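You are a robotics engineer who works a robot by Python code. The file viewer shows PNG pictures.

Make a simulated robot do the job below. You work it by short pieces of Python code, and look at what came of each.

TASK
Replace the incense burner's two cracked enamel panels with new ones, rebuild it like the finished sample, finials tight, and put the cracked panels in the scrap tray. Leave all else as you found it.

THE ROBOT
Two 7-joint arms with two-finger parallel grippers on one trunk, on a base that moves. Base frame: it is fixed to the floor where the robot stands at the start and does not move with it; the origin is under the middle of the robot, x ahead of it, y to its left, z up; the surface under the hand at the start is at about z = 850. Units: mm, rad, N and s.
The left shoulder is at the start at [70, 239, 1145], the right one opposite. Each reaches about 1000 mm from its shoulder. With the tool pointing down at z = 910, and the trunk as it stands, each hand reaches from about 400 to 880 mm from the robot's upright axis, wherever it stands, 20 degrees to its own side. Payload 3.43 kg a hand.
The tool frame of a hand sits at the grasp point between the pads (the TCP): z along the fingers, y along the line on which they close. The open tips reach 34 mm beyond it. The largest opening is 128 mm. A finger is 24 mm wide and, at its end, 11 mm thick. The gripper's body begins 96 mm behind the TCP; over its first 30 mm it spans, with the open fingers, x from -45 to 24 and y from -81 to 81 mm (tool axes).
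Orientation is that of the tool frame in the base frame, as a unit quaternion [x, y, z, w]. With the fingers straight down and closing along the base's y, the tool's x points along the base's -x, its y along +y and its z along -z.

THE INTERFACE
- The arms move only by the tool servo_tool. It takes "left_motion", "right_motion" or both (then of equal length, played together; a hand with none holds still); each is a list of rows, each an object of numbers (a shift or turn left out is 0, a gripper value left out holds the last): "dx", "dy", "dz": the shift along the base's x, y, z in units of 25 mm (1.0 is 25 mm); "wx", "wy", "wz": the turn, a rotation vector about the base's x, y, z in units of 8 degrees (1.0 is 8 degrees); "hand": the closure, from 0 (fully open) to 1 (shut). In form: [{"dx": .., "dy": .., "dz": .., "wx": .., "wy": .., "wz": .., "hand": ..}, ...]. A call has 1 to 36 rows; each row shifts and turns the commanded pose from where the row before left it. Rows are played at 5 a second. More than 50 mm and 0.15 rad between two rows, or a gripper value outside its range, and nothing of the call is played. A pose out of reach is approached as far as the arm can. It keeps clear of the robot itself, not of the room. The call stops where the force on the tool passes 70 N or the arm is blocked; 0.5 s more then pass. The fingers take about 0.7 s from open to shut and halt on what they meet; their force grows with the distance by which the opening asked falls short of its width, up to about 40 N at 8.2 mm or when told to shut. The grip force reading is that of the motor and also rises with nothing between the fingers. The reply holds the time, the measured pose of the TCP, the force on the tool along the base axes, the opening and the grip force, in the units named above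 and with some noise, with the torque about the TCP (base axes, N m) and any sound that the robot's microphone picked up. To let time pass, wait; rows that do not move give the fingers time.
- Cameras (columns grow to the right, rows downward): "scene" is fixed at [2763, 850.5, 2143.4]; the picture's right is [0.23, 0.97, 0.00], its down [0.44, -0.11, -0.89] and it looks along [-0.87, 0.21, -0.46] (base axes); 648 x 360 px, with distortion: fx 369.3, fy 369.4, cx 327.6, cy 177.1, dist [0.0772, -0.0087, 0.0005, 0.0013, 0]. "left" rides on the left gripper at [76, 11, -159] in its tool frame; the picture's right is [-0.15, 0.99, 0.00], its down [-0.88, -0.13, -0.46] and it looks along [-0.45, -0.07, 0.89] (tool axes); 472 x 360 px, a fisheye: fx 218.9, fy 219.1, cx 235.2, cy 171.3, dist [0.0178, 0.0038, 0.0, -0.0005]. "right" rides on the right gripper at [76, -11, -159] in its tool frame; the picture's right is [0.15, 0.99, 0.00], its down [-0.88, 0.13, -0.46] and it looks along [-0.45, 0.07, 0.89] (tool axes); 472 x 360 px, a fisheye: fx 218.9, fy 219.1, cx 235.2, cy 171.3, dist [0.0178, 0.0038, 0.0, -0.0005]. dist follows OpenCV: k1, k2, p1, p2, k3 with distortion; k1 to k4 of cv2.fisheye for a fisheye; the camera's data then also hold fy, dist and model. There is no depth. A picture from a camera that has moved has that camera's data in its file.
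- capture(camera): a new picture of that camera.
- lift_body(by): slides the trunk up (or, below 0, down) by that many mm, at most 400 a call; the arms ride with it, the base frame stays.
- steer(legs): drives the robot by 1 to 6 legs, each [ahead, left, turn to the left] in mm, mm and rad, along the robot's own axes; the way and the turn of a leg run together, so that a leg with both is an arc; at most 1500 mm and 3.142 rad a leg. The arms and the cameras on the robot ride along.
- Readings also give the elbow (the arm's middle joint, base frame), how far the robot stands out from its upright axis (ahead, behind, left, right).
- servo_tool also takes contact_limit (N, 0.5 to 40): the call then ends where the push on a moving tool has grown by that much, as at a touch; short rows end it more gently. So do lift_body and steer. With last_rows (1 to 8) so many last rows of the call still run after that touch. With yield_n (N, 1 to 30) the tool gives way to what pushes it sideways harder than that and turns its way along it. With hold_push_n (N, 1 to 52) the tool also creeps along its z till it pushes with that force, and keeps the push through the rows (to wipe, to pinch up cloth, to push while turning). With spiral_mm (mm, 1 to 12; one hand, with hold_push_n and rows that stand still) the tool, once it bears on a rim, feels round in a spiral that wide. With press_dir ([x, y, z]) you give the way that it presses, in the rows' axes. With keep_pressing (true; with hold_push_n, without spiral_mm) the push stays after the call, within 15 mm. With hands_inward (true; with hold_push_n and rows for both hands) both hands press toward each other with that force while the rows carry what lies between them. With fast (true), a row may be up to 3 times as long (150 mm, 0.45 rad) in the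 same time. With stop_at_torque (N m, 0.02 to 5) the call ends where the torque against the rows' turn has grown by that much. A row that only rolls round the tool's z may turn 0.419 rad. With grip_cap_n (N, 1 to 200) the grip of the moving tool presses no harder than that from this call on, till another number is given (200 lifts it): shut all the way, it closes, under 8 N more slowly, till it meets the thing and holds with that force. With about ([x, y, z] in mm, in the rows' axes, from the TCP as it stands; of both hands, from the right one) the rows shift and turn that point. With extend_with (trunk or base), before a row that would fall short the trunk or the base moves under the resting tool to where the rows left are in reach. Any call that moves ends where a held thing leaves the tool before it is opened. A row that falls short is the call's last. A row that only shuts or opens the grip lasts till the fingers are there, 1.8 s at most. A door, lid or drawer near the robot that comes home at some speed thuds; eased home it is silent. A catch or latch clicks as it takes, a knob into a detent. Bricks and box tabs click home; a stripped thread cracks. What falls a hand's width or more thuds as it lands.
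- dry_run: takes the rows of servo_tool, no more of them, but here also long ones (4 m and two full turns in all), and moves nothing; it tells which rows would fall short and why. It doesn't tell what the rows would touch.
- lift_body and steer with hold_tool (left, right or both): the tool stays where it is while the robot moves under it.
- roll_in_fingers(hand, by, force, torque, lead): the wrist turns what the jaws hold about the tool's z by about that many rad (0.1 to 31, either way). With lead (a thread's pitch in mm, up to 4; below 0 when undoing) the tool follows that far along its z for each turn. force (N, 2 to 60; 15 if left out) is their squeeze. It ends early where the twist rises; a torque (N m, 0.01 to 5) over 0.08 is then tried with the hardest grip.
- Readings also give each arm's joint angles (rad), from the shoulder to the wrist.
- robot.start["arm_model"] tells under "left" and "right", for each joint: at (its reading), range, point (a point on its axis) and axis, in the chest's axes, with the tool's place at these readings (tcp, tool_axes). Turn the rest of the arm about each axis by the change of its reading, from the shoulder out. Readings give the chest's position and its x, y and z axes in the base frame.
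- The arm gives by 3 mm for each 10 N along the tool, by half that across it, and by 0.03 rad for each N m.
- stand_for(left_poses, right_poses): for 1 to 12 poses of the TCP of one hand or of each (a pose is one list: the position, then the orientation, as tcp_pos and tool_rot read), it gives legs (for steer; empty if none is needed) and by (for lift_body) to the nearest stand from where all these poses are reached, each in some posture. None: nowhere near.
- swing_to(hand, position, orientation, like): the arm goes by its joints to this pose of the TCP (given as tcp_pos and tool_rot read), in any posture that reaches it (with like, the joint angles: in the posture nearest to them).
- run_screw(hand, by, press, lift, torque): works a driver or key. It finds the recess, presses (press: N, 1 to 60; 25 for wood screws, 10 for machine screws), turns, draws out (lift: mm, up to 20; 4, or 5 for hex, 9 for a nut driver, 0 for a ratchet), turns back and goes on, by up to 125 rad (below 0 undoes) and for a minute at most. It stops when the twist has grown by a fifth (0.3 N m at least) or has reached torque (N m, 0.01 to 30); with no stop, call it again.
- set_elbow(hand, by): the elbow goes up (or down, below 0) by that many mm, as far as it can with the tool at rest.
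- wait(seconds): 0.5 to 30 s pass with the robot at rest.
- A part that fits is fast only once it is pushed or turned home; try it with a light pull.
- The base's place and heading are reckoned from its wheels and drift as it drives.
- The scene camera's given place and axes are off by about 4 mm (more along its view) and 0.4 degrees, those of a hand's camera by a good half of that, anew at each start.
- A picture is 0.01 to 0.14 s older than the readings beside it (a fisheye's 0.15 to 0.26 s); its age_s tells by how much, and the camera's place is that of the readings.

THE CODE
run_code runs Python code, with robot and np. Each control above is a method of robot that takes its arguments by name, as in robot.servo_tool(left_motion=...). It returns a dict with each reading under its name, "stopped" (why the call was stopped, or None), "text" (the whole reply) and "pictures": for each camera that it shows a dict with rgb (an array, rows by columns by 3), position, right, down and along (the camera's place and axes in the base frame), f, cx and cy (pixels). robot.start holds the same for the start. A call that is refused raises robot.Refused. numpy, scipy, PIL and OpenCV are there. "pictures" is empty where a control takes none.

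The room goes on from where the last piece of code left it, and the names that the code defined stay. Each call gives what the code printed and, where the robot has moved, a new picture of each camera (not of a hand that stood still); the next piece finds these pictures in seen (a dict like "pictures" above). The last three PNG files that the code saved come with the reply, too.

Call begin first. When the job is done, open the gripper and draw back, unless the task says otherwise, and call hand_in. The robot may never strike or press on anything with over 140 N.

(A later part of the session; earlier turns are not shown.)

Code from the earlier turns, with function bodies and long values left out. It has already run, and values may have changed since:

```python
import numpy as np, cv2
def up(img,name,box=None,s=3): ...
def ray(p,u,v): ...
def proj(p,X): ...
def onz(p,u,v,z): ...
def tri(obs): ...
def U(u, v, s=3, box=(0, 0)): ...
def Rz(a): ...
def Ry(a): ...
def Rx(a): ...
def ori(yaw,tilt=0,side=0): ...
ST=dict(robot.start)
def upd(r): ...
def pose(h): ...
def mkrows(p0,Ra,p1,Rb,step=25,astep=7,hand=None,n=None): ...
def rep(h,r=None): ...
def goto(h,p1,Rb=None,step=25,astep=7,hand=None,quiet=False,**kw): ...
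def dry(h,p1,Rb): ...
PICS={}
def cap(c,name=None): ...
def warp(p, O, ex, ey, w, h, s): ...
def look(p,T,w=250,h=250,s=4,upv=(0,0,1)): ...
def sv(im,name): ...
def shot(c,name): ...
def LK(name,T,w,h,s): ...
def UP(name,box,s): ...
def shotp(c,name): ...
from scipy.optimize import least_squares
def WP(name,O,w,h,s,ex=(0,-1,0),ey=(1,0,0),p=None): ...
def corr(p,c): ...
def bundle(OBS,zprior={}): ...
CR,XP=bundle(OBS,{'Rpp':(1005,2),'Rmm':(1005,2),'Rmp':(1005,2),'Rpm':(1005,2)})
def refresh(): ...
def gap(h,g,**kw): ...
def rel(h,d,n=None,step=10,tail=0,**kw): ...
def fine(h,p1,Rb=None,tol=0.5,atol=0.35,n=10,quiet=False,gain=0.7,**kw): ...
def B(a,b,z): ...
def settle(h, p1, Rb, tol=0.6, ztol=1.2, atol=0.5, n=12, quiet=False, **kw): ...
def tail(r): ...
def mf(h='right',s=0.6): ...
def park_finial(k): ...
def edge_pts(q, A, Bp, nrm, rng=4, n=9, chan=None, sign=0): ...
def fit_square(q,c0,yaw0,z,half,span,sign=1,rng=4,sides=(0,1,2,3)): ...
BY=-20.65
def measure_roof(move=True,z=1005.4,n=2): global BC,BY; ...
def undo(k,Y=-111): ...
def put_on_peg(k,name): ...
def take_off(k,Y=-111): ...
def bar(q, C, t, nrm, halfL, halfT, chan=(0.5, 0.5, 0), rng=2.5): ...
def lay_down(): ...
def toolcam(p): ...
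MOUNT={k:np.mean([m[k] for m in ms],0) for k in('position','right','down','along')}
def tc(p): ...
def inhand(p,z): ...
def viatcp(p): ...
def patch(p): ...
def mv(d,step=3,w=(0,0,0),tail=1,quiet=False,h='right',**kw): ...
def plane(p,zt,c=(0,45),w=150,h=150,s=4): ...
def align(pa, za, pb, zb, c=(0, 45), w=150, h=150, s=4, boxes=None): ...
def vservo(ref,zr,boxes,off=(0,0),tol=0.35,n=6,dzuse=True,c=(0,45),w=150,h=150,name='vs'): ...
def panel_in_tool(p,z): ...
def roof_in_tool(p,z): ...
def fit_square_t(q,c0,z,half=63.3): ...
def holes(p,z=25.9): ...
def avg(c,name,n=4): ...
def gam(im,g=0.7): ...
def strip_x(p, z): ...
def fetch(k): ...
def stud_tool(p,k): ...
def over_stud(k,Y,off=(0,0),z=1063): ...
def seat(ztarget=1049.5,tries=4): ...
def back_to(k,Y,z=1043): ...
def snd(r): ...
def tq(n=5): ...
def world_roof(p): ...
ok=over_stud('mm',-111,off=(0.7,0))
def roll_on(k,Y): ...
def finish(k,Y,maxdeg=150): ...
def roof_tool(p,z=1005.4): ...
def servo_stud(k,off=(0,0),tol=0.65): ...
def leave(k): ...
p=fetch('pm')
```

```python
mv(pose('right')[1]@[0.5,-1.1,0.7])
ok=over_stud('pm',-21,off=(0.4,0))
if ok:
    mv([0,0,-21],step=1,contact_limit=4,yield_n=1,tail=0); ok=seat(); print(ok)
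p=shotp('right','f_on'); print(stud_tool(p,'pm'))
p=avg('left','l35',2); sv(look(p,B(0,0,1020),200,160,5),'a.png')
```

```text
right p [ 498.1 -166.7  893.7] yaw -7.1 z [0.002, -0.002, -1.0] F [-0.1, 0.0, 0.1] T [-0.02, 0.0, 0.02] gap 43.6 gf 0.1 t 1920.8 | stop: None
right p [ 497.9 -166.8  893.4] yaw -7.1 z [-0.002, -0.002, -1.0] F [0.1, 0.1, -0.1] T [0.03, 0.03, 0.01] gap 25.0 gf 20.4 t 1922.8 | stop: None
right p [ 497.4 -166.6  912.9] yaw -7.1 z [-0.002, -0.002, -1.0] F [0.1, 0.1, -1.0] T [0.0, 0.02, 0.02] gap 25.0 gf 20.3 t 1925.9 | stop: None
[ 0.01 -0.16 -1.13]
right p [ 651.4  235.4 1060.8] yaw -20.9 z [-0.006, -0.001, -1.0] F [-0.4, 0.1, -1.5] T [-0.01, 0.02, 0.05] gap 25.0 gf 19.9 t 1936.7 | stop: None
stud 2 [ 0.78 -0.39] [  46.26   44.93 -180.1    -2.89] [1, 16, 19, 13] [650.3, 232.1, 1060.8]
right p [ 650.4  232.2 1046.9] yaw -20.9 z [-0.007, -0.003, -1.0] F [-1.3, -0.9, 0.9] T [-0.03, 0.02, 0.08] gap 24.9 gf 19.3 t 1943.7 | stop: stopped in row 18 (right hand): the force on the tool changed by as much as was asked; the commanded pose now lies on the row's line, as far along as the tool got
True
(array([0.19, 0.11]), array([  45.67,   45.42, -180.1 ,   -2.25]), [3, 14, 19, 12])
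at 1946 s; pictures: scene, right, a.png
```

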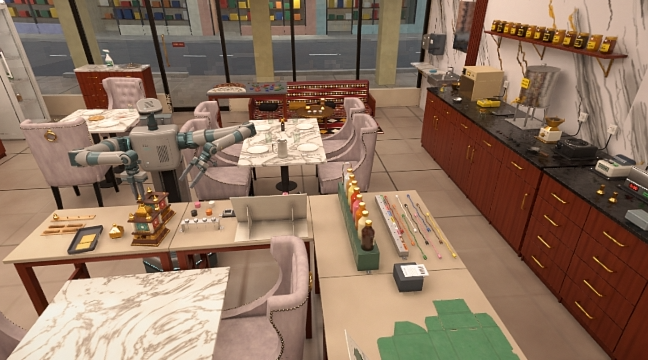

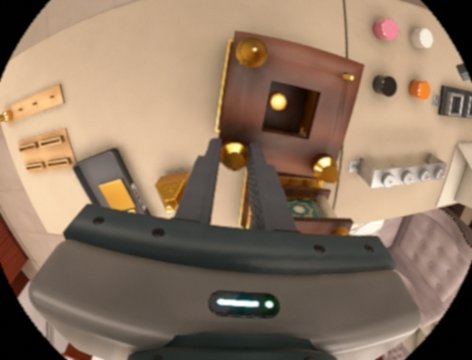

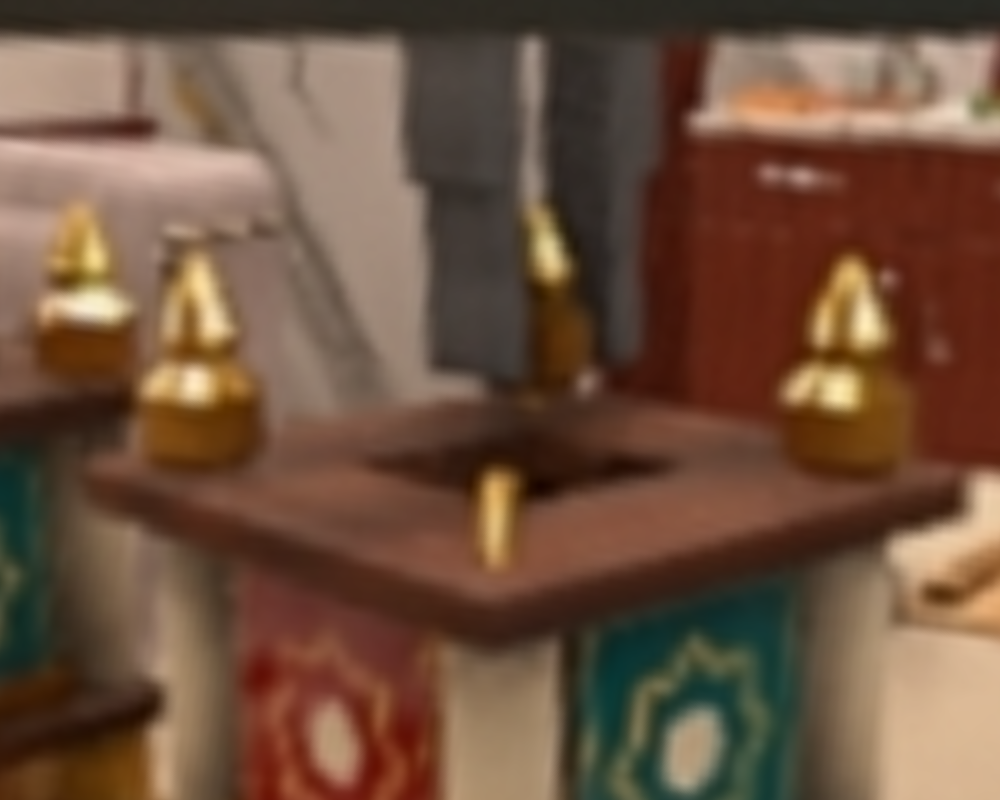

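```python
if roll_on('pm',-21): done=finish('pm',-21,230); print(done)
p=avg('left','l36',2); sv(look(p,B(0,0,1020),200,160,5),'a.png')
```

```text
right p [ 650.4  232.6 1046.9] yaw -20.9 z [-0.011, -0.002, -1.0] F [0.0, -0.3, 0.7] T [0.01, 0.01, 0.0] gap 39.8 gf 0.0 t 1947.0 | stop: None
fingers rolled: 12.601
strokes: 5
right p [ 650.6  233.1 1046.3] yaw 158.6 z [-0.009, 0.006, -1.0] F [0.9, 0.2, 0.4] T [0.05, -0.01, 0.02] gap 39.1 gf 0.0 t 1988.2 | stop: None
right p [ 650.6  233.4 1046.3] yaw 158.6 z [-0.011, 0.004, -1.0] F [-0.5, 0.3, -0.3] T [-0.04, -0.01, 0.0] gap 43.6 gf 0.1 t 1989.2 | stop: None
stud 4 [0.27 1.21] [ 46.04  46.23 179.53   0.41] [4, 17, 19, 12] [650.0, 232.2, 1044.7]
fingers rolled: 11.502
strokes: 5
right p [ 649.6  231.7 1043.3] yaw -140.2 z [-0.01, 0.011, -1.0] F [0.3, 0.3, 0.3] T [0.0, -0.02, 0.0] gap 38.9 gf 0.0 t 2041.2 | stop: None
right p [ 649.5  231.2 1043.3] yaw -140.2 z [-0.007, 0.019, -1.0] F [0.4, -0.7, 0.1] T [0.03, -0.03, -0.01] gap 43.8 gf 0.1 t 2042.2 | stop: None
stud 4 [ 0.08 -1.24] [ 45.75  43.88 179.65  -2.47] [5, 17, 19, 12] [649.7, 233.5, 1041.5]
right p [ 649.5  231.3 1040.4] yaw -21.3 z [-0.002, 0.002, -1.0] F [-1.5, -2.1, 0.4] T [0.04, -0.03, -0.02] gap 24.5 gf 40.1 t 2053.6 | stop: None
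[(10.0, 0.01, 0.01, 1.3), (20.0, 0.0, 0.03, 1.6), (30.0, 0.01, 0.04, 1.8), (40.0, 0.03, 0.04, 1.9), (50.0, 0.02, 0.05, 1.8), (60.0, 0.03, 0.0, 3.7), (70.0, 0.02, -0.01, 1.6), (80.0, 0.03, 0.03, 1.8), (90.0, 0.04, 0.01, 2.4), (100.0, 0.08, 0.04, 2.0), (105.0, 0.06, 0.06, 2.1), (115.0, 0.08, 0.04, 1.9), (120.0, 0.08, 0.03, 1.5), (125.0, 0.08, 0.08, 2.6), (130.0, 0.13, 0.08, 2.7), (135.0, 0.13, 0.08, 1.6), (140.0, 0.16, 0.08, 1.9), (145.0, 0.16, 0.07, 2.3), (150.0, 0.16, 0.09, 2.8), (155.0, 0.17, 0.13, 1.5), (160.0, 0.18, 0.1, 2.6), (165.0, 0.23, 0.11, 2.1), (170.0, 0.23, 0.14, 2.4), (175.0, 0.22, 0.13, 2.4), (180.0, 0.27, 0.14, 1.8), (185.0, 0.24, 0.11, 2.1), (190.0, 0.26, 0.14, 2.2), (195.0, 0.27, 0.16, 2.6), (200.0, 0.31, 0.18, 2.8), (205.0, 0.27, 0.19, 2.2), (210.0, 0.32, 0.2, 2.7), (215.0, 0.33, 0.17, 1.6), (220.0, 0.34, 0.18, 2.2), (225.0, 0.38, 0.21, 1.8), (230.0, 0.4, 0.21, 1.7)]
False
at 2141 s; pictures: scene, right, a.png
```

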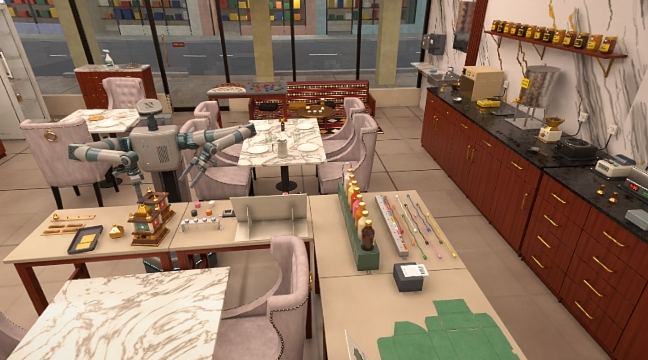

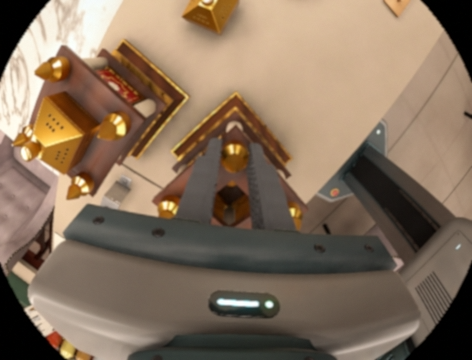

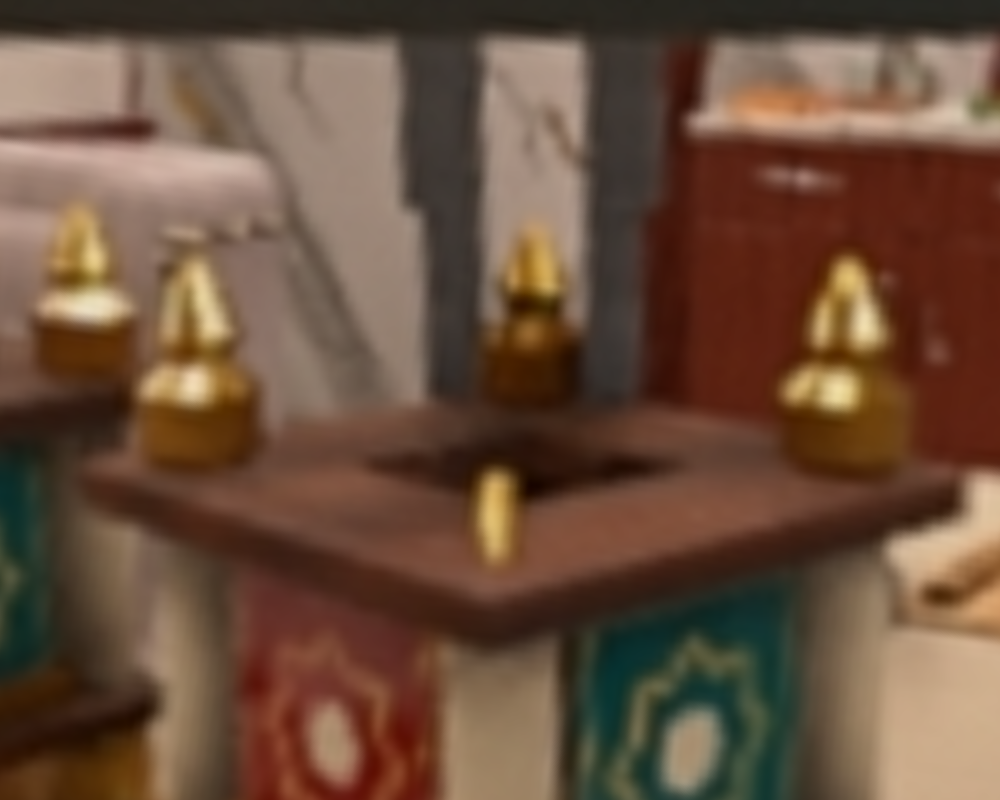

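```python
print(ST['right_joint angles'])
def more(maxdeg=25):
    for i in range(maxdeg//5):
        r=upd(robot.servo_tool(right_motion=[{'wz':-1/8}]*5,stop_at_torque=0.5)); Tm=r['right_wrist_torque'][2]; T,F=tq(3); print(Tm,round(T[2],2),F,r['stopped'],snd(r))
        if T[2]>0.3 or Tm>0.52 or r['stopped']: return True
    return False
done=more(); print(done)
if done:
    leave('pm'); p=fetch('mp')
    sv(gam(np.hstack([plane(PICS[n],38,(-3,0),50,40,7) for n in ('f_in_mm','f_in_pm','f_open_mp')])),'a.png')
```

```text
[1.899, 0.243, -1.723, 1.393, -1.243, 1.559, 2.356]
0.39 0.19 [-1.91 -1.57 -3.19] None []
0.42 0.21 [-0.51  2.95 -3.23] None []
0.37 0.19 [-0.65  2.67 -3.14] None []
0.4 0.2 [-1.71 -0.56 -3.07] None []
0.43 0.2 [-1.68 -1.86 -3.21] None []
False
at 2157 s; pictures: scene, right
```

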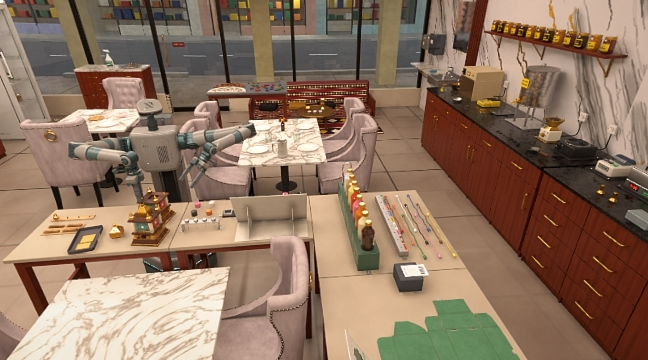

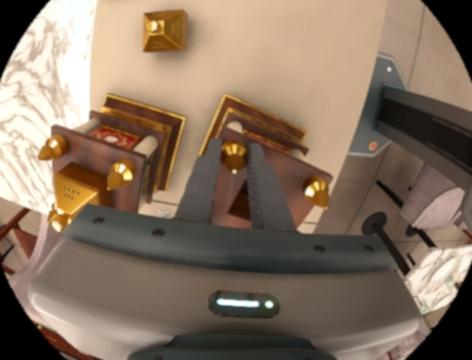

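```python
done=finish('pm',-21,45); print(done); print(world_roof(PICS['f_vs']),world_roof(shotp('right','f_t')))
```

```text
right p [ 651.6  232.1 1041.1] yaw 84.1 z [-0.007, -0.001, -1.0] F [-0.4, 0.2, 1.6] T [0.04, 0.01, 0.02] gap 43.8 gf 0.0 t 2160.0 | stop: None
stud 2 [ 0.14 -0.18] [ 45.86  44.9  179.6   -2.66] [4, 17, 19, 12] [651.6, 232.3, 1043.1]
right p [ 651.5  233.3 1042.3] yaw -21.1 z [-0.003, -0.004, -1.0] F [0.3, -1.1, 0.0] T [-0.14, -0.13, -0.03] gap 25.1 gf 40.3 t 2172.7 | stop: None
[(10.0, 0.16, 0.1, 1.4), (15.0, 0.39, 0.2, 2.9), (20.0, 0.47, 0.23, 2.8), (25.0, 0.44, 0.24, 1.9), (30.0, 0.49, 0.28, 1.6), (35.0, 0.44, 0.21, 2.1), (40.0, 0.5, 0.26, 1.7), (45.0, 0.47, 0.27, 3.3)]
False
(array([ 624.79,  290.52, 1007.53]), np.float64(-20.76)) (array([ 625.75,  293.18, 1004.19]), np.float64(-20.64))
at 2196 s; pictures: scene, right
```

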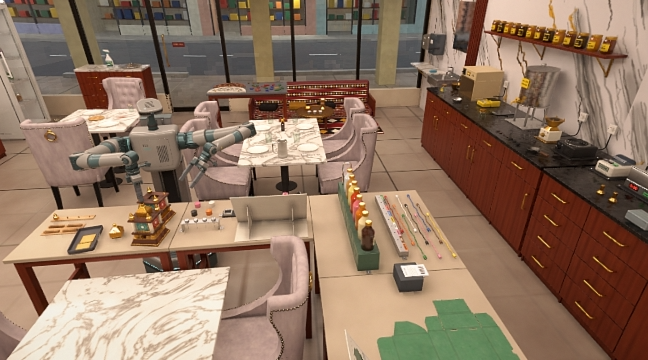

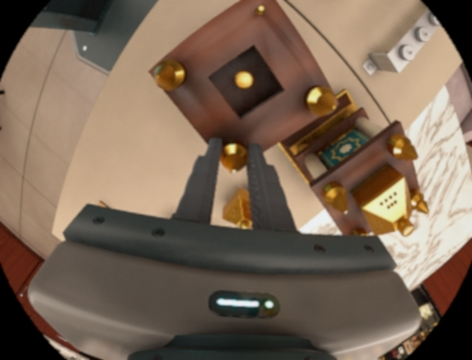

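```python
leave('pm'); p=fetch('mp')
sv(gam(np.hstack([plane(PICS[n],38,(-3,0),50,40,7) for n in ('f_in_mm','f_in_pm','f_open_mp')])),'a.png')
```

```text
right p [ 652.2  232.9 1043.6] yaw -65.9 z [-0.004, 0.0, -1.0] F [0.2, 0.5, 0.6] T [0.0, -0.01, 0.01] gap 43.8 gf 0.2 t 2196.7 | stop: None
roof [624.74, 292.78, -21.06, 63.25] [5, 9, 9, 9] 0.08
roof [625.15, 292.62, -20.94, 63.37] [3, 9, 9, 9] 0.11
right p [ 484.6 -285.7  891.3] yaw -7.2 z [-0.002, 0.0, -1.0] F [0.3, 0.7, -0.4] T [-0.01, -0.03, -0.06] gap 43.8 gf 0.1 t 2215.4 | stop: None
at 2216 s; pictures: scene, right, a.png
```

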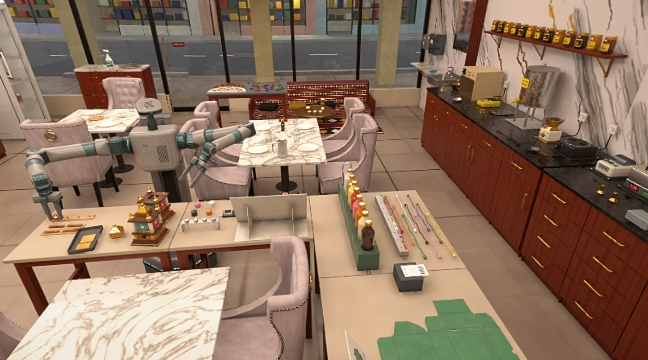

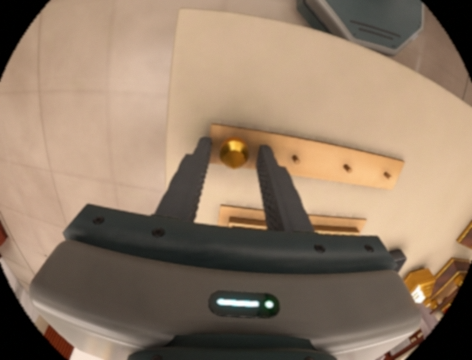

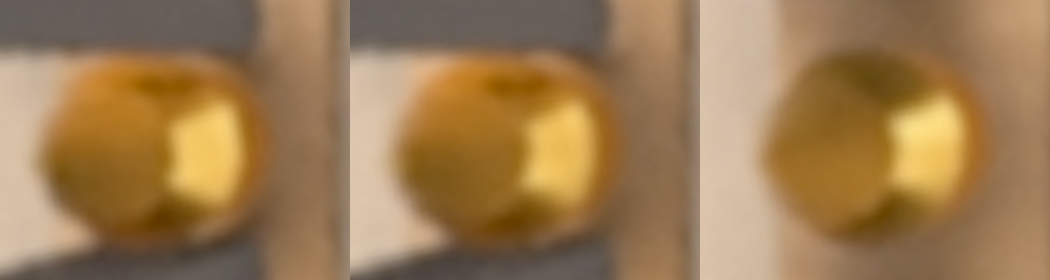

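```python
mv(pose('right')[1]@[2.6,-0.4,0.7])
ok=over_stud('mp',-21,off=(0.3,0))
sv(gam(np.hstack([plane(PICS[n],38,(-3,0),50,40,7) for n in ('f_in_mm','f_in_pm','f_in_mp')])),'b.png')
if ok:
    mv([0,0,-21],step=1,contact_limit=4,yield_n=1,tail=0); ok=seat(); print(ok)
p=shotp('right','f_on'); print(stud_tool(p,'mp'))
p=avg('left','l37',2); sv(look(p,B(0,0,1020),200,160,5),'a.png')
```

```text
right p [ 482.4 -285.2  890.2] yaw -7.3 z [0.0, 0.0, -1.0] F [-0.4, 1.0, 0.5] T [0.0, 0.0, 0.0] gap 43.8 gf 0.0 t 2216.5 | stop: None
right p [ 482.2 -284.8  890. ] yaw -7.3 z [0.002, -0.0, -1.0] F [0.1, 0.8, 0.2] T [0.0, 0.0, -0.02] gap 24.8 gf 19.6 t 2218.3 | stop: None
right p [ 482.3 -284.7  910.9] yaw -7.3 z [0.002, -0.0, -1.0] F [0.1, -0.2, -1.3] T [0.0, 0.01, -0.01] gap 24.8 gf 18.8 t 2221.4 | stop: None
[-0.3  -0.1  -0.83]
right p [ 598.7  351.7 1060.8] yaw -20.7 z [-0.004, 0.003, -1.0] F [0.4, 0.8, -0.2] T [0.03, -0.03, 0.01] gap 24.8 gf 19.9 t 2234.1 | stop: None
stud 1 [0.04 0.51] [ -45.55  -44.71 -180.23    0.48] [1, 13, 8, 3] [600.0, 351.0, 1061.3]
right p [ 600.   350.7 1044.4] yaw -20.9 z [-0.004, 0.001, -1.0] F [-0.9, -0.7, -0.3] T [-0.08, 0.01, 0.03] gap 24.8 gf 19.6 t 2240.0 | stop: stopped in row 19 (right hand): the force on the tool changed by as much as was asked; the commanded pose now lies on the row's line, as far along as the tool got
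True
(array([0.13, 1.19]), array([ -45.26,  -44.21, -179.99,    0.79]), [0, 12, 9, 2])
at 2242 s; pictures: scene, right, b.png, a.png
```

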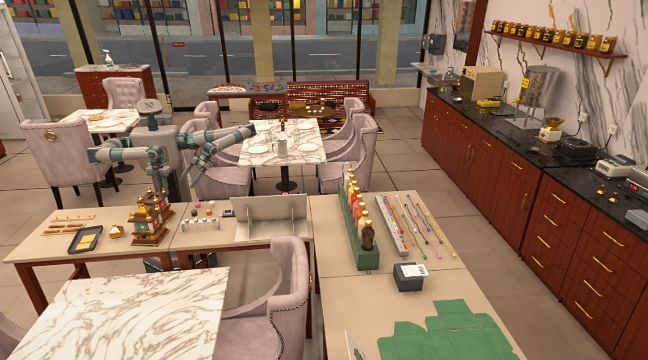

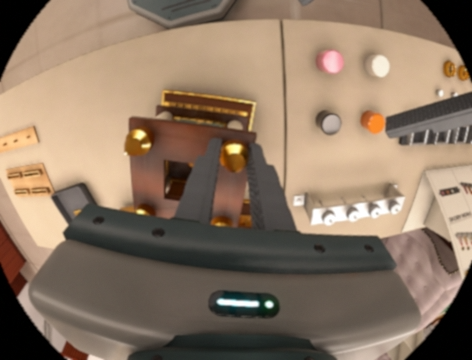

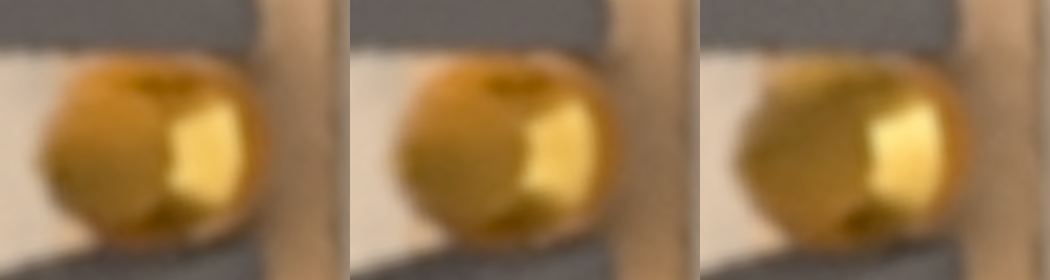

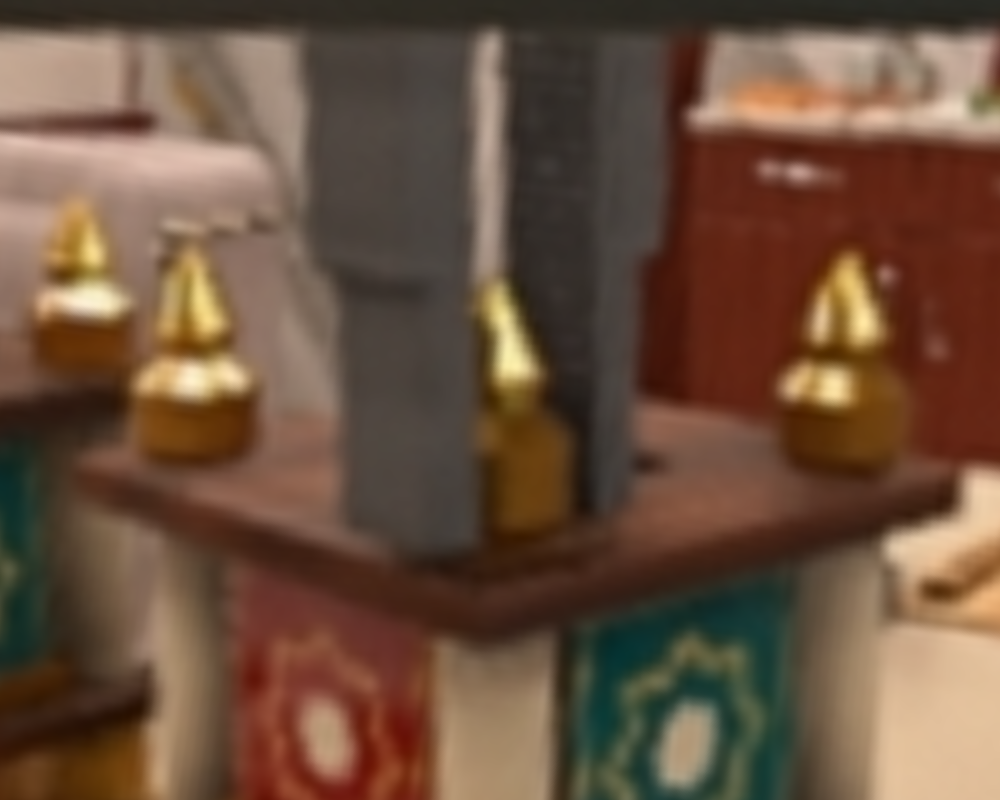

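```python
gap('right',40); mv([0,0,2.5])
if roll_on('mp',-21): done=finish('mp',-21,230); print(done)
p=avg('left','l38',2); sv(look(p,B(0,0,1020),200,160,5),'a.png')
```

```text
right p [ 600.   351.2 1044.4] yaw -20.9 z [-0.004, 0.001, -1.0] F [-0.4, -0.2, -0.2] T [0.05, 0.04, 0.04] gap 39.8 gf 0.0 t 2243.2 | stop: None
right p [ 599.2  352.1 1047.2] yaw -20.9 z [-0.004, 0.001, -1.0] F [-0.2, -0.5, 0.2] T [0.01, -0.03, -0.01] gap 39.8 gf 0.1 t 2244.1 | stop: None
right p [ 599.2  351.9 1047.4] yaw -20.9 z [-0.004, 0.001, -1.0] F [0.0, -0.1, 0.0] T [0.01, -0.03, 0.0] gap 39.8 gf 0.2 t 2244.7 | stop: None
fingers rolled: 12.601
strokes: 5
right p [ 597.9  352.1 1045.2] yaw 157.0 z [0.0, 0.01, -1.0] F [1.3, -0.7, 1.2] T [0.02, 0.0, 0.03] gap 39.1 gf 0.1 t 2284.0 | stop: None
right p [ 597.9  352.4 1045.2] yaw 157.0 z [-0.004, 0.009, -1.0] F [0.2, 0.2, 0.9] T [0.03, 0.0, 0.0] gap 43.6 gf 0.2 t 2285.0 | stop: None
stud 2 [-0.2   0.01] [ -45.72  -45.27 -180.15    1.26] [0, 12, 8, 12] [599.9, 352.9, 1044.7]
fingers rolled: 11.502
strokes: 5
right p [ 599.3  351.4 1042.5] yaw -140.0 z [-0.004, -0.001, -1.0] F [0.6, -0.2, -0.3] T [0.03, -0.03, 0.02] gap 39.1 gf 0.0 t 2334.8 | stop: None
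right p [ 599.5  351.  1043. ] yaw -140.0 z [-0.006, -0.002, -1.0] F [0.3, -0.3, -0.1] T [0.03, -0.02, -0.01] gap 43.9 gf 0.1 t 2335.8 | stop: None
stud 1 [0.09 0.23] [ -45.25  -45.23 -179.93    1.13] [0, 13, 7, 13] [600.8, 353.3, 1043.3]
right p [ 600.5  352.7 1043.2] yaw -20.6 z [0.001, -0.006, -1.0] F [-0.8, -1.4, 0.1] T [0.01, -0.02, 0.0] gap 24.8 gf 39.9 t 2343.8 | stop: None
[(10.0, 0.0, 0.03, 1.8), (20.0, 0.04, 0.02, 2.6), (30.0, 0.04, 0.04, 3.3), (40.0, 0.03, 0.01, 3.6), (50.0, 0.02, 0.03, 3.2), (60.0, 0.13, 0.04, 4.1), (65.0, 0.09, -0.03, 6.4), (70.0, 0.11, 0.07, 4.5), (75.0, 0.11, 0.08, 2.1), (80.0, 0.1, 0.08, 3.3), (85.0, 0.14, 0.08, 1.8), (90.0, 0.17, 0.06, 2.2), (95.0, 0.13, 0.09, 4.4), (100.0, 0.15, 0.1, 4.6), (105.0, 0.2, 0.15, 3.1), (110.0, 0.15, 0.12, 3.5), (115.0, 0.23, 0.14, 3.6), (120.0, 0.21, 0.12, 3.4), (125.0, 0.21, 0.14, 3.1), (130.0, 0.22, 0.14, 3.4), (135.0, 0.24, 0.15, 3.5), (140.0, 0.26, 0.17, 3.8), (145.0, 0.27, 0.16, 4.1), (150.0, 0.26, 0.16, 3.6), (155.0, 0.3, 0.18, 3.5), (160.0, 0.31, 0.16, 3.1), (165.0, 0.34, 0.18, 1.6), (170.0, 0.34, 0.23, 3.7), (175.0, 0.35, 0.18, 3.8), (180.0, 0.35, 0.18, 4.2), (185.0, 0.38, 0.18, 4.4), (190.0, 0.41, 0.18, 3.5), (195.0, 0.41, 0.21, 1.2), (200.0, 0.42, 0.24, 3.3), (205.0, 0.23, 0.16, 4.8), (210.0, 0.41, 0.26, 2.5), (215.0, 0.44, 0.24, 3.5), (220.0, 0.43, 0.2, 5.8), (225.0, 0.47, 0.27, 3.2), (230.0, 0.5, 0.3, 3.3)] None
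True
at 2446 s; pictures: scene, right, a.png
```

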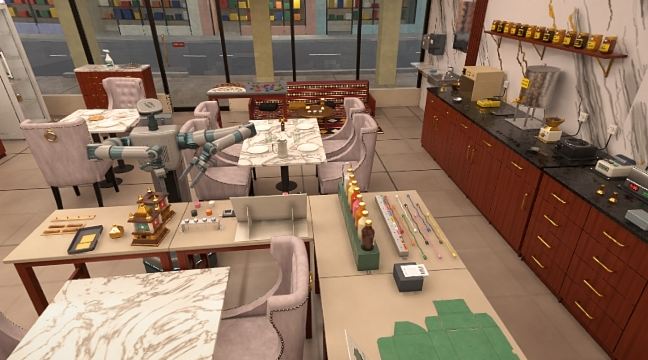

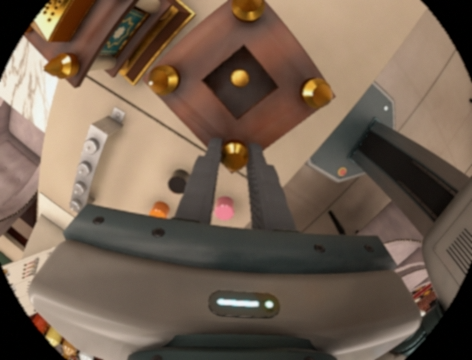

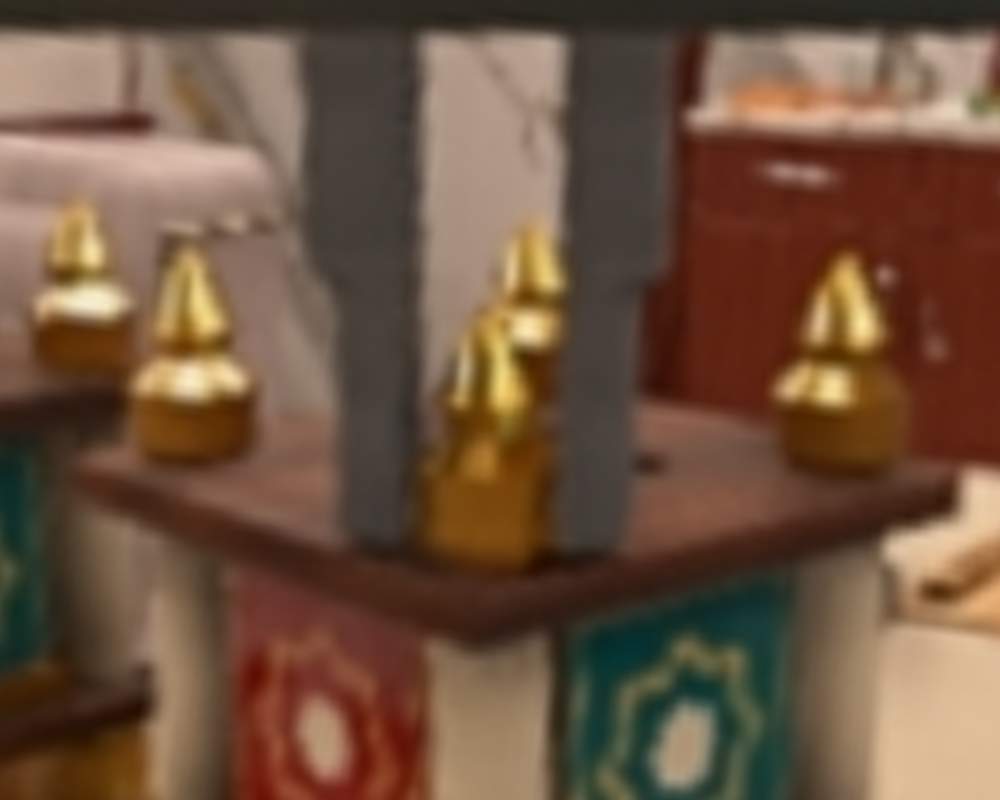

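```python
leave('mp')
goto('right',[740,110,1115],ori(0.3),hand=1-82/128,quiet=True)
goto('right',[754.1,100.3,975],ori(0.3),step=15,quiet=True)
goto('right',[754.1,100.3,905.5],ori(0.3),step=5,contact_limit=4)
p=shotp('right','dome_open')
sv(np.hstack([plane(PICS[n],9,(0,0),100,100,6) for n in ('dome_held','dome_open')]),'a.png')
```

```text
right p [ 599.4  351.5 1043.6] yaw 109.4 z [-0.001, 0.006, -1.0] F [-0.3, -0.4, -0.3] T [-0.01, 0.02, 0.0] gap 43.8 gf 0.0 t 2447.2 | stop: None
roof [625.41, 292.9, -21.58, 63.4] [4, 9, 9, 9] 0.05
roof [626.36, 292.71, -21.68, 63.33] [8, 9, 9, 9] 0.07
right p [752.7 100.  906.1] yaw 0.6 z [-0.004, -0.002, -1.0] F [-0.4, 0.0, 0.3] T [-0.01, 0.01, 0.01] gap 81.7 gf 0.1 t 2467.8 | stop: None
at 2468 s; pictures: scene, right, a.png
```

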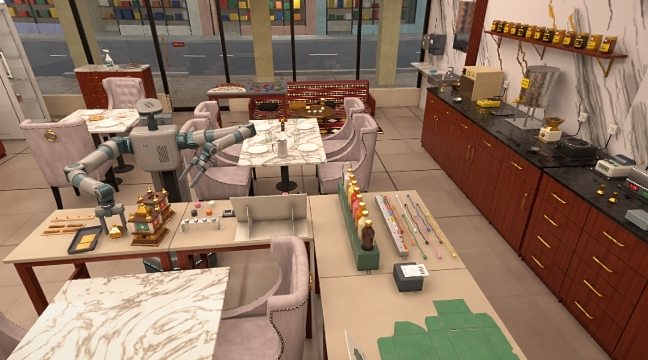

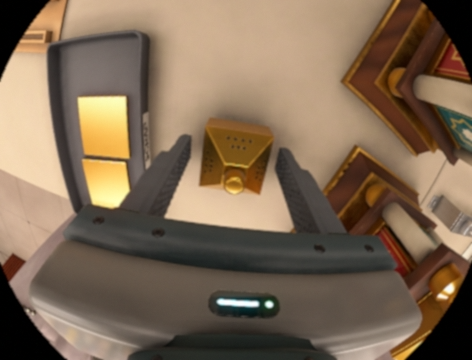

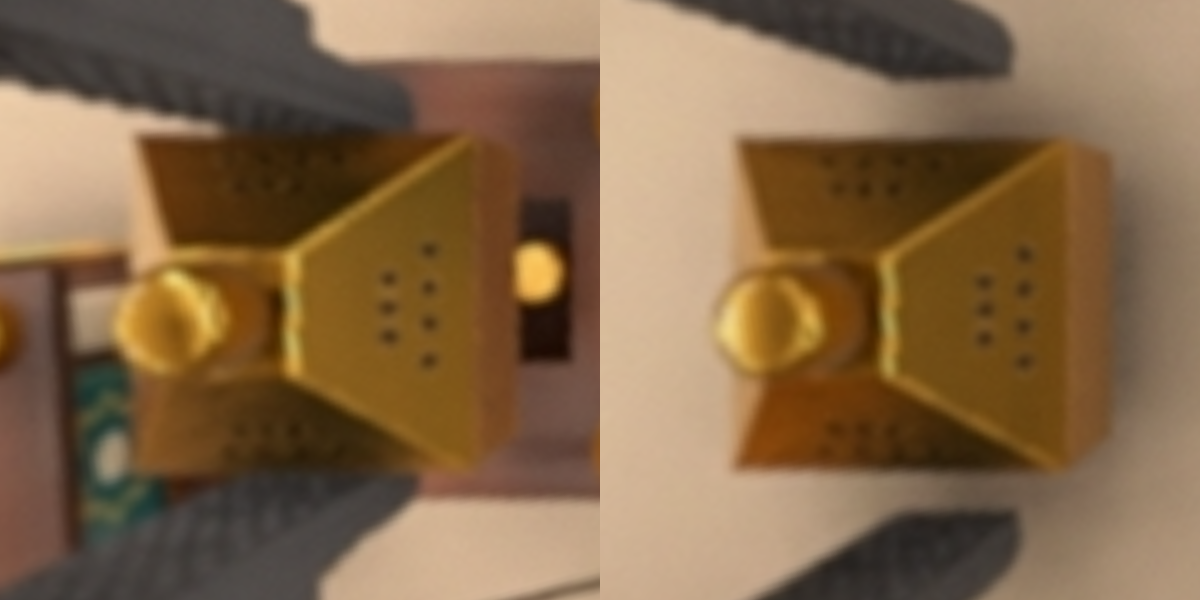

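```python
mv(pose('right')[1]@[-0.7,0.4,0.8])
upd(robot.servo_tool(right_motion=[{'hand':1.0},{},{},{}],grip_cap_n=20,yield_n=1.5)); rep('right')
mv([0,0,30],step=4); print(mf())
goto('right',[745,105,1125],ori(0),step=15,quiet=True)
goto('right',B(0,0,1125),ori(BY),step=15,quiet=True)
goto('right',B(0,0,1075),ori(BY),step=6,contact_limit=4)
p=shotp('right','dome_v'); print(roof_tool(p)); print(roof_tool(PICS['dome_held']))
sv(np.hstack([plane(PICS[n],9,(0,0),100,100,6) for n in ('dome_held','dome_v')]),'a.png')
p=avg('left','l39',2); sv(look(p,B(0,0,1020),200,160,5),'b.png')
```

```text
right p [753.6 100.9 906.5] yaw 0.6 z [-0.004, -0.002, -1.0] F [-0.5, -0.8, 0.3] T [-0.04, 0.02, -0.01] gap 81.7 gf 0.1 t 2469.0 | stop: None
right p [754.4  99.8 906.8] yaw 0.5 z [0.0, -0.006, -1.0] F [0.4, 0.5, 0.1] T [0.02, 0.01, 0.02] gap 57.8 gf 19.6 t 2471.1 | stop: None
right p [754.   99.6 936.7] yaw 0.5 z [0.0, -0.006, -1.0] F [0.4, -0.1, -1.4] T [-0.02, 0.03, -0.02] gap 57.8 gf 19.4 t 2473.2 | stop: None
[-0.21  0.21 -2.28]
right p [ 624.3  293.3 1075.6] yaw -21.6 z [0.002, -0.002, -1.0] F [-0.1, 1.0, -1.4] T [-0.04, -0.01, 0.01] gap 57.8 gf 19.9 t 2482.9 | stop: None
(array([  -0.11,    0.18, -179.84,    0.96]), array([-1.64,  0.4 , 70.1 ]), [3, 10, 6, 9])
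(array([  -0.39,    2.  , -179.89,    0.52]), array([ -2.36,   2.67, 129.99]), [0, 11, 6, 9])
at 2485 s; pictures: scene, right, a.png, b.png
```

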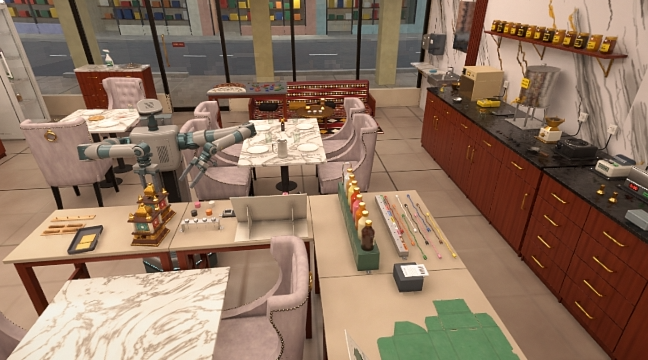

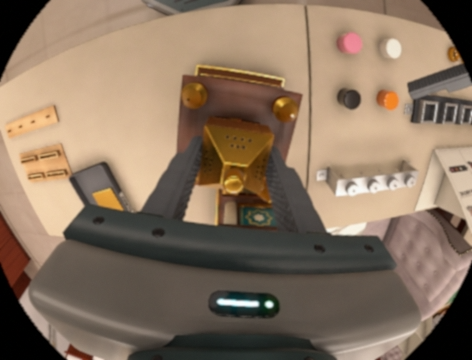

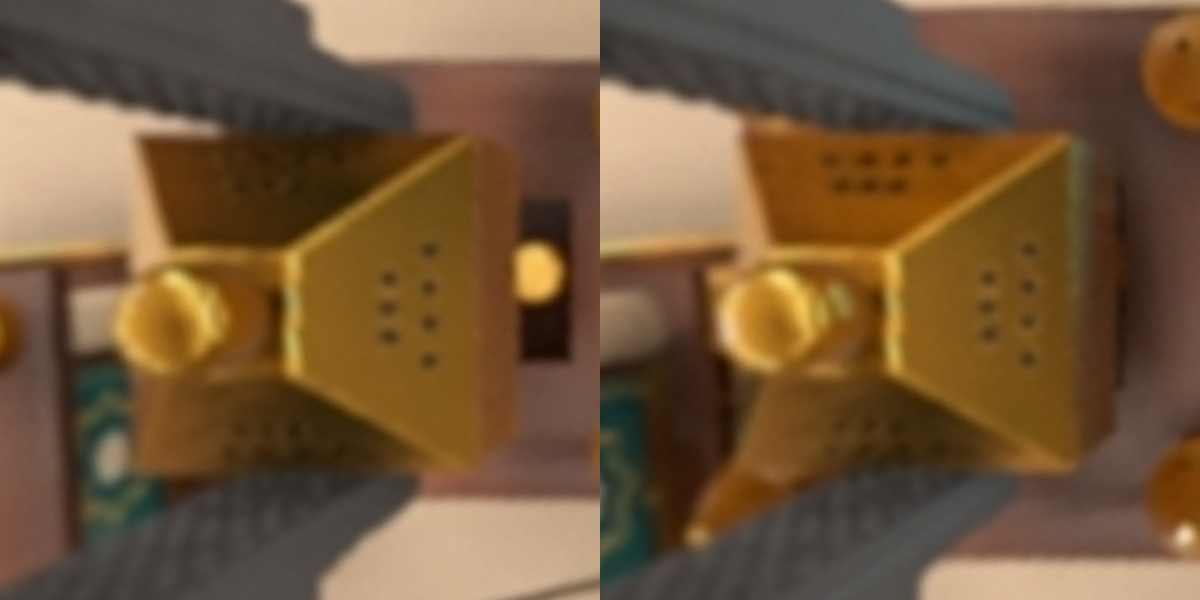

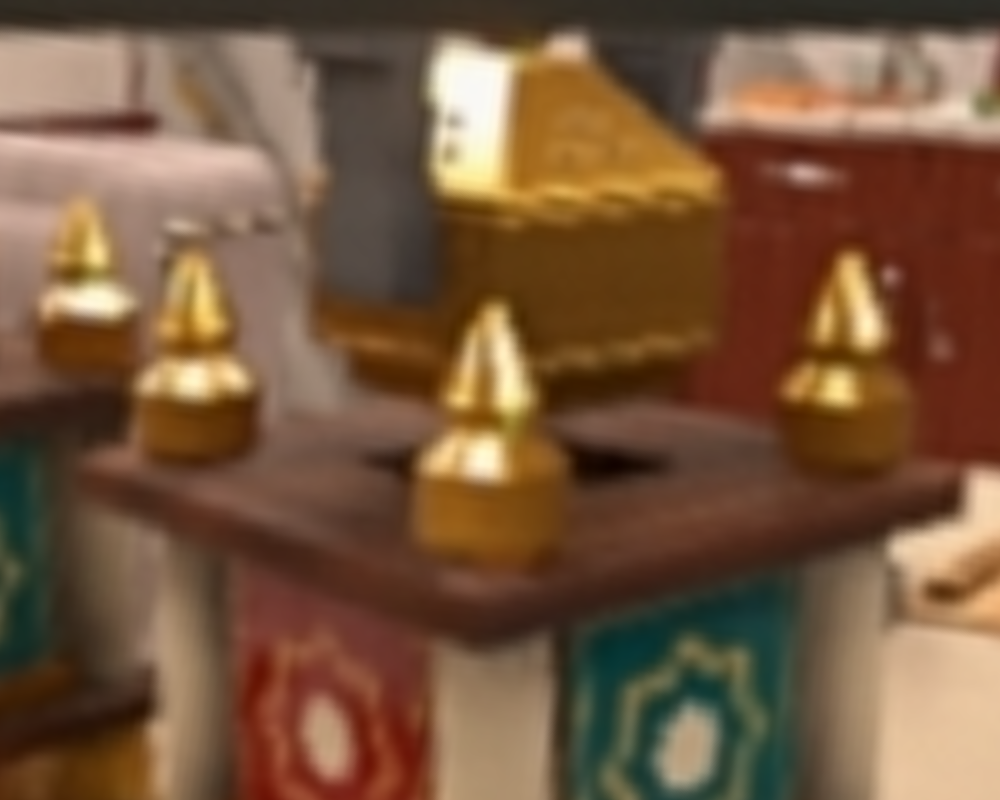

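```python
mv([0,0,-31],step=1,contact_limit=4,yield_n=1,tail=0); print(mf(),ST['right_wrist_torque'])
p=shotp('right','dome_set'); print(roof_tool(p))
p=avg('left','l40',2); sv(np.hstack([look(PICS['l5'],B(0,0,1020),140,140,5),look(p,B(0,0,1020),140,140,5)]),'b.png')
```

```text
right p [ 623.9  295.6 1051.4] yaw -21.6 z [0.001, -0.004, -1.0] F [0.4, -0.3, -1.3] T [-0.04, 0.04, -0.02] gap 57.7 gf 19.4 t 2490.6 | stop: stopped in row 28 (right hand): the force on the tool changed by as much as was asked; the commanded pose now lies on the row's line, as far along as the tool got
[ 0.08 -0.25 -2.29] [-0.03, 0.01, -0.04]
(array([  -1.71,   -0.04, -179.99,    1.22]), array([-2.79, -1.8 , 46.11]), [4, 9, 4, 8])
at 2493 s; pictures: scene, right, b.png
```

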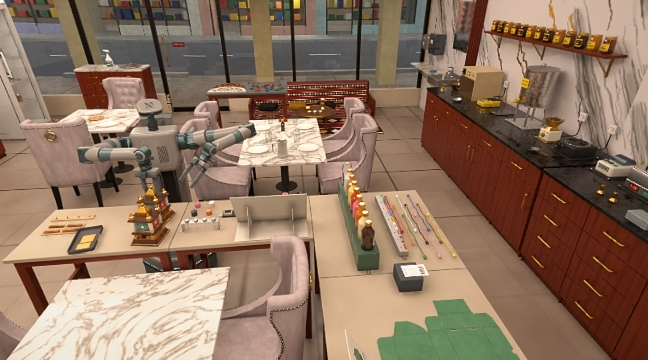

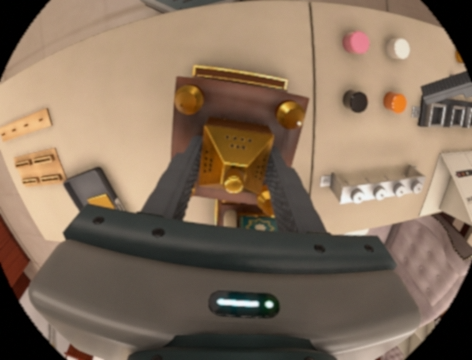

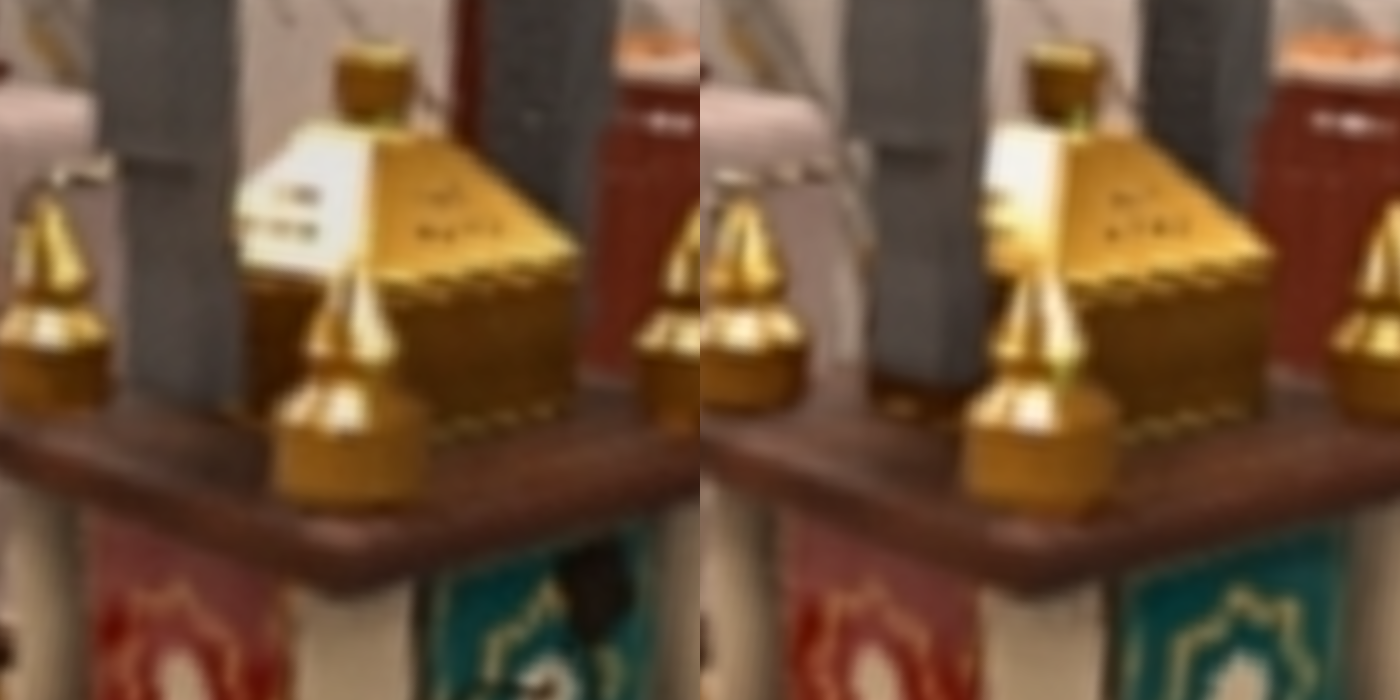

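```python
mv([0,0,-0.6]); gap('right',80)
mv([0,0,40],step=5,contact_limit=5); mv([0,0,45],step=10)
goto('right',B(120,0,1140),ori(BY),hand=0.0)
p=avg('right','fin_top',2); sv(warp(corr(p,CR),[720,290,1005],[1,0,0],[0,1,0],400,220,3.2),'a.png')
goto('right',[620,100,1140],ori(20,10),quiet=True)
goto('right',[640,95,1030],ori(65,45),step=15,contact_limit=8)
p=avg('right','fin_side',2); sv(look(p,[700,280,960],450,280,3),'b.png')
p=avg('left','fin_left',2); sv(look(p,[680,290,965],380,280,3.5),'c.png')
```

```text
right p [ 623.7  295.4 1051.4] yaw -21.4 z [0.0, 0.0, -1.0] F [0.0, -0.3, -0.9] T [-0.01, -0.03, -0.01] gap 57.7 gf 19.2 t 2493.4 | stop: None
right p [ 624.1  294.8 1050.2] yaw -21.4 z [-0.0, -0.002, -1.0] F [0.1, 0.7, 0.3] T [-0.02, 0.02, 0.01] gap 79.5 gf 0.1 t 2494.4 | stop: None
right p [ 623.1  294.2 1089.8] yaw -21.4 z [-0.0, -0.002, -1.0] F [0.0, -1.0, 0.9] T [0.01, 0.03, 0.01] gap 79.5 gf 0.0 t 2496.5 | stop: None
right p [ 623.4  294.6 1136.7] yaw -21.4 z [-0.0, -0.002, -1.0] F [1.0, -0.2, -0.3] T [0.03, 0.01, -0.01] gap 79.5 gf 0.1 t 2498.0 | stop: None
right p [ 736.8  249.7 1142. ] yaw -22.0 z [-0.002, -0.002, -1.0] F [1.3, 0.4, -1.0] T [0.01, 0.01, 0.03] gap 127.4 gf 0.1 t 2499.6 | stop: None
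right p [ 634.1   95.8 1052.4] yaw 52.2 z [0.324, 0.512, -0.795] F [-0.4, 0.0, 0.2] T [-0.05, 0.0, 0.0] gap 127.4 gf 0.1 t 2507.2 | stop: None
at 2509 s; pictures: scene, right, a.png, b.png, c.png
```

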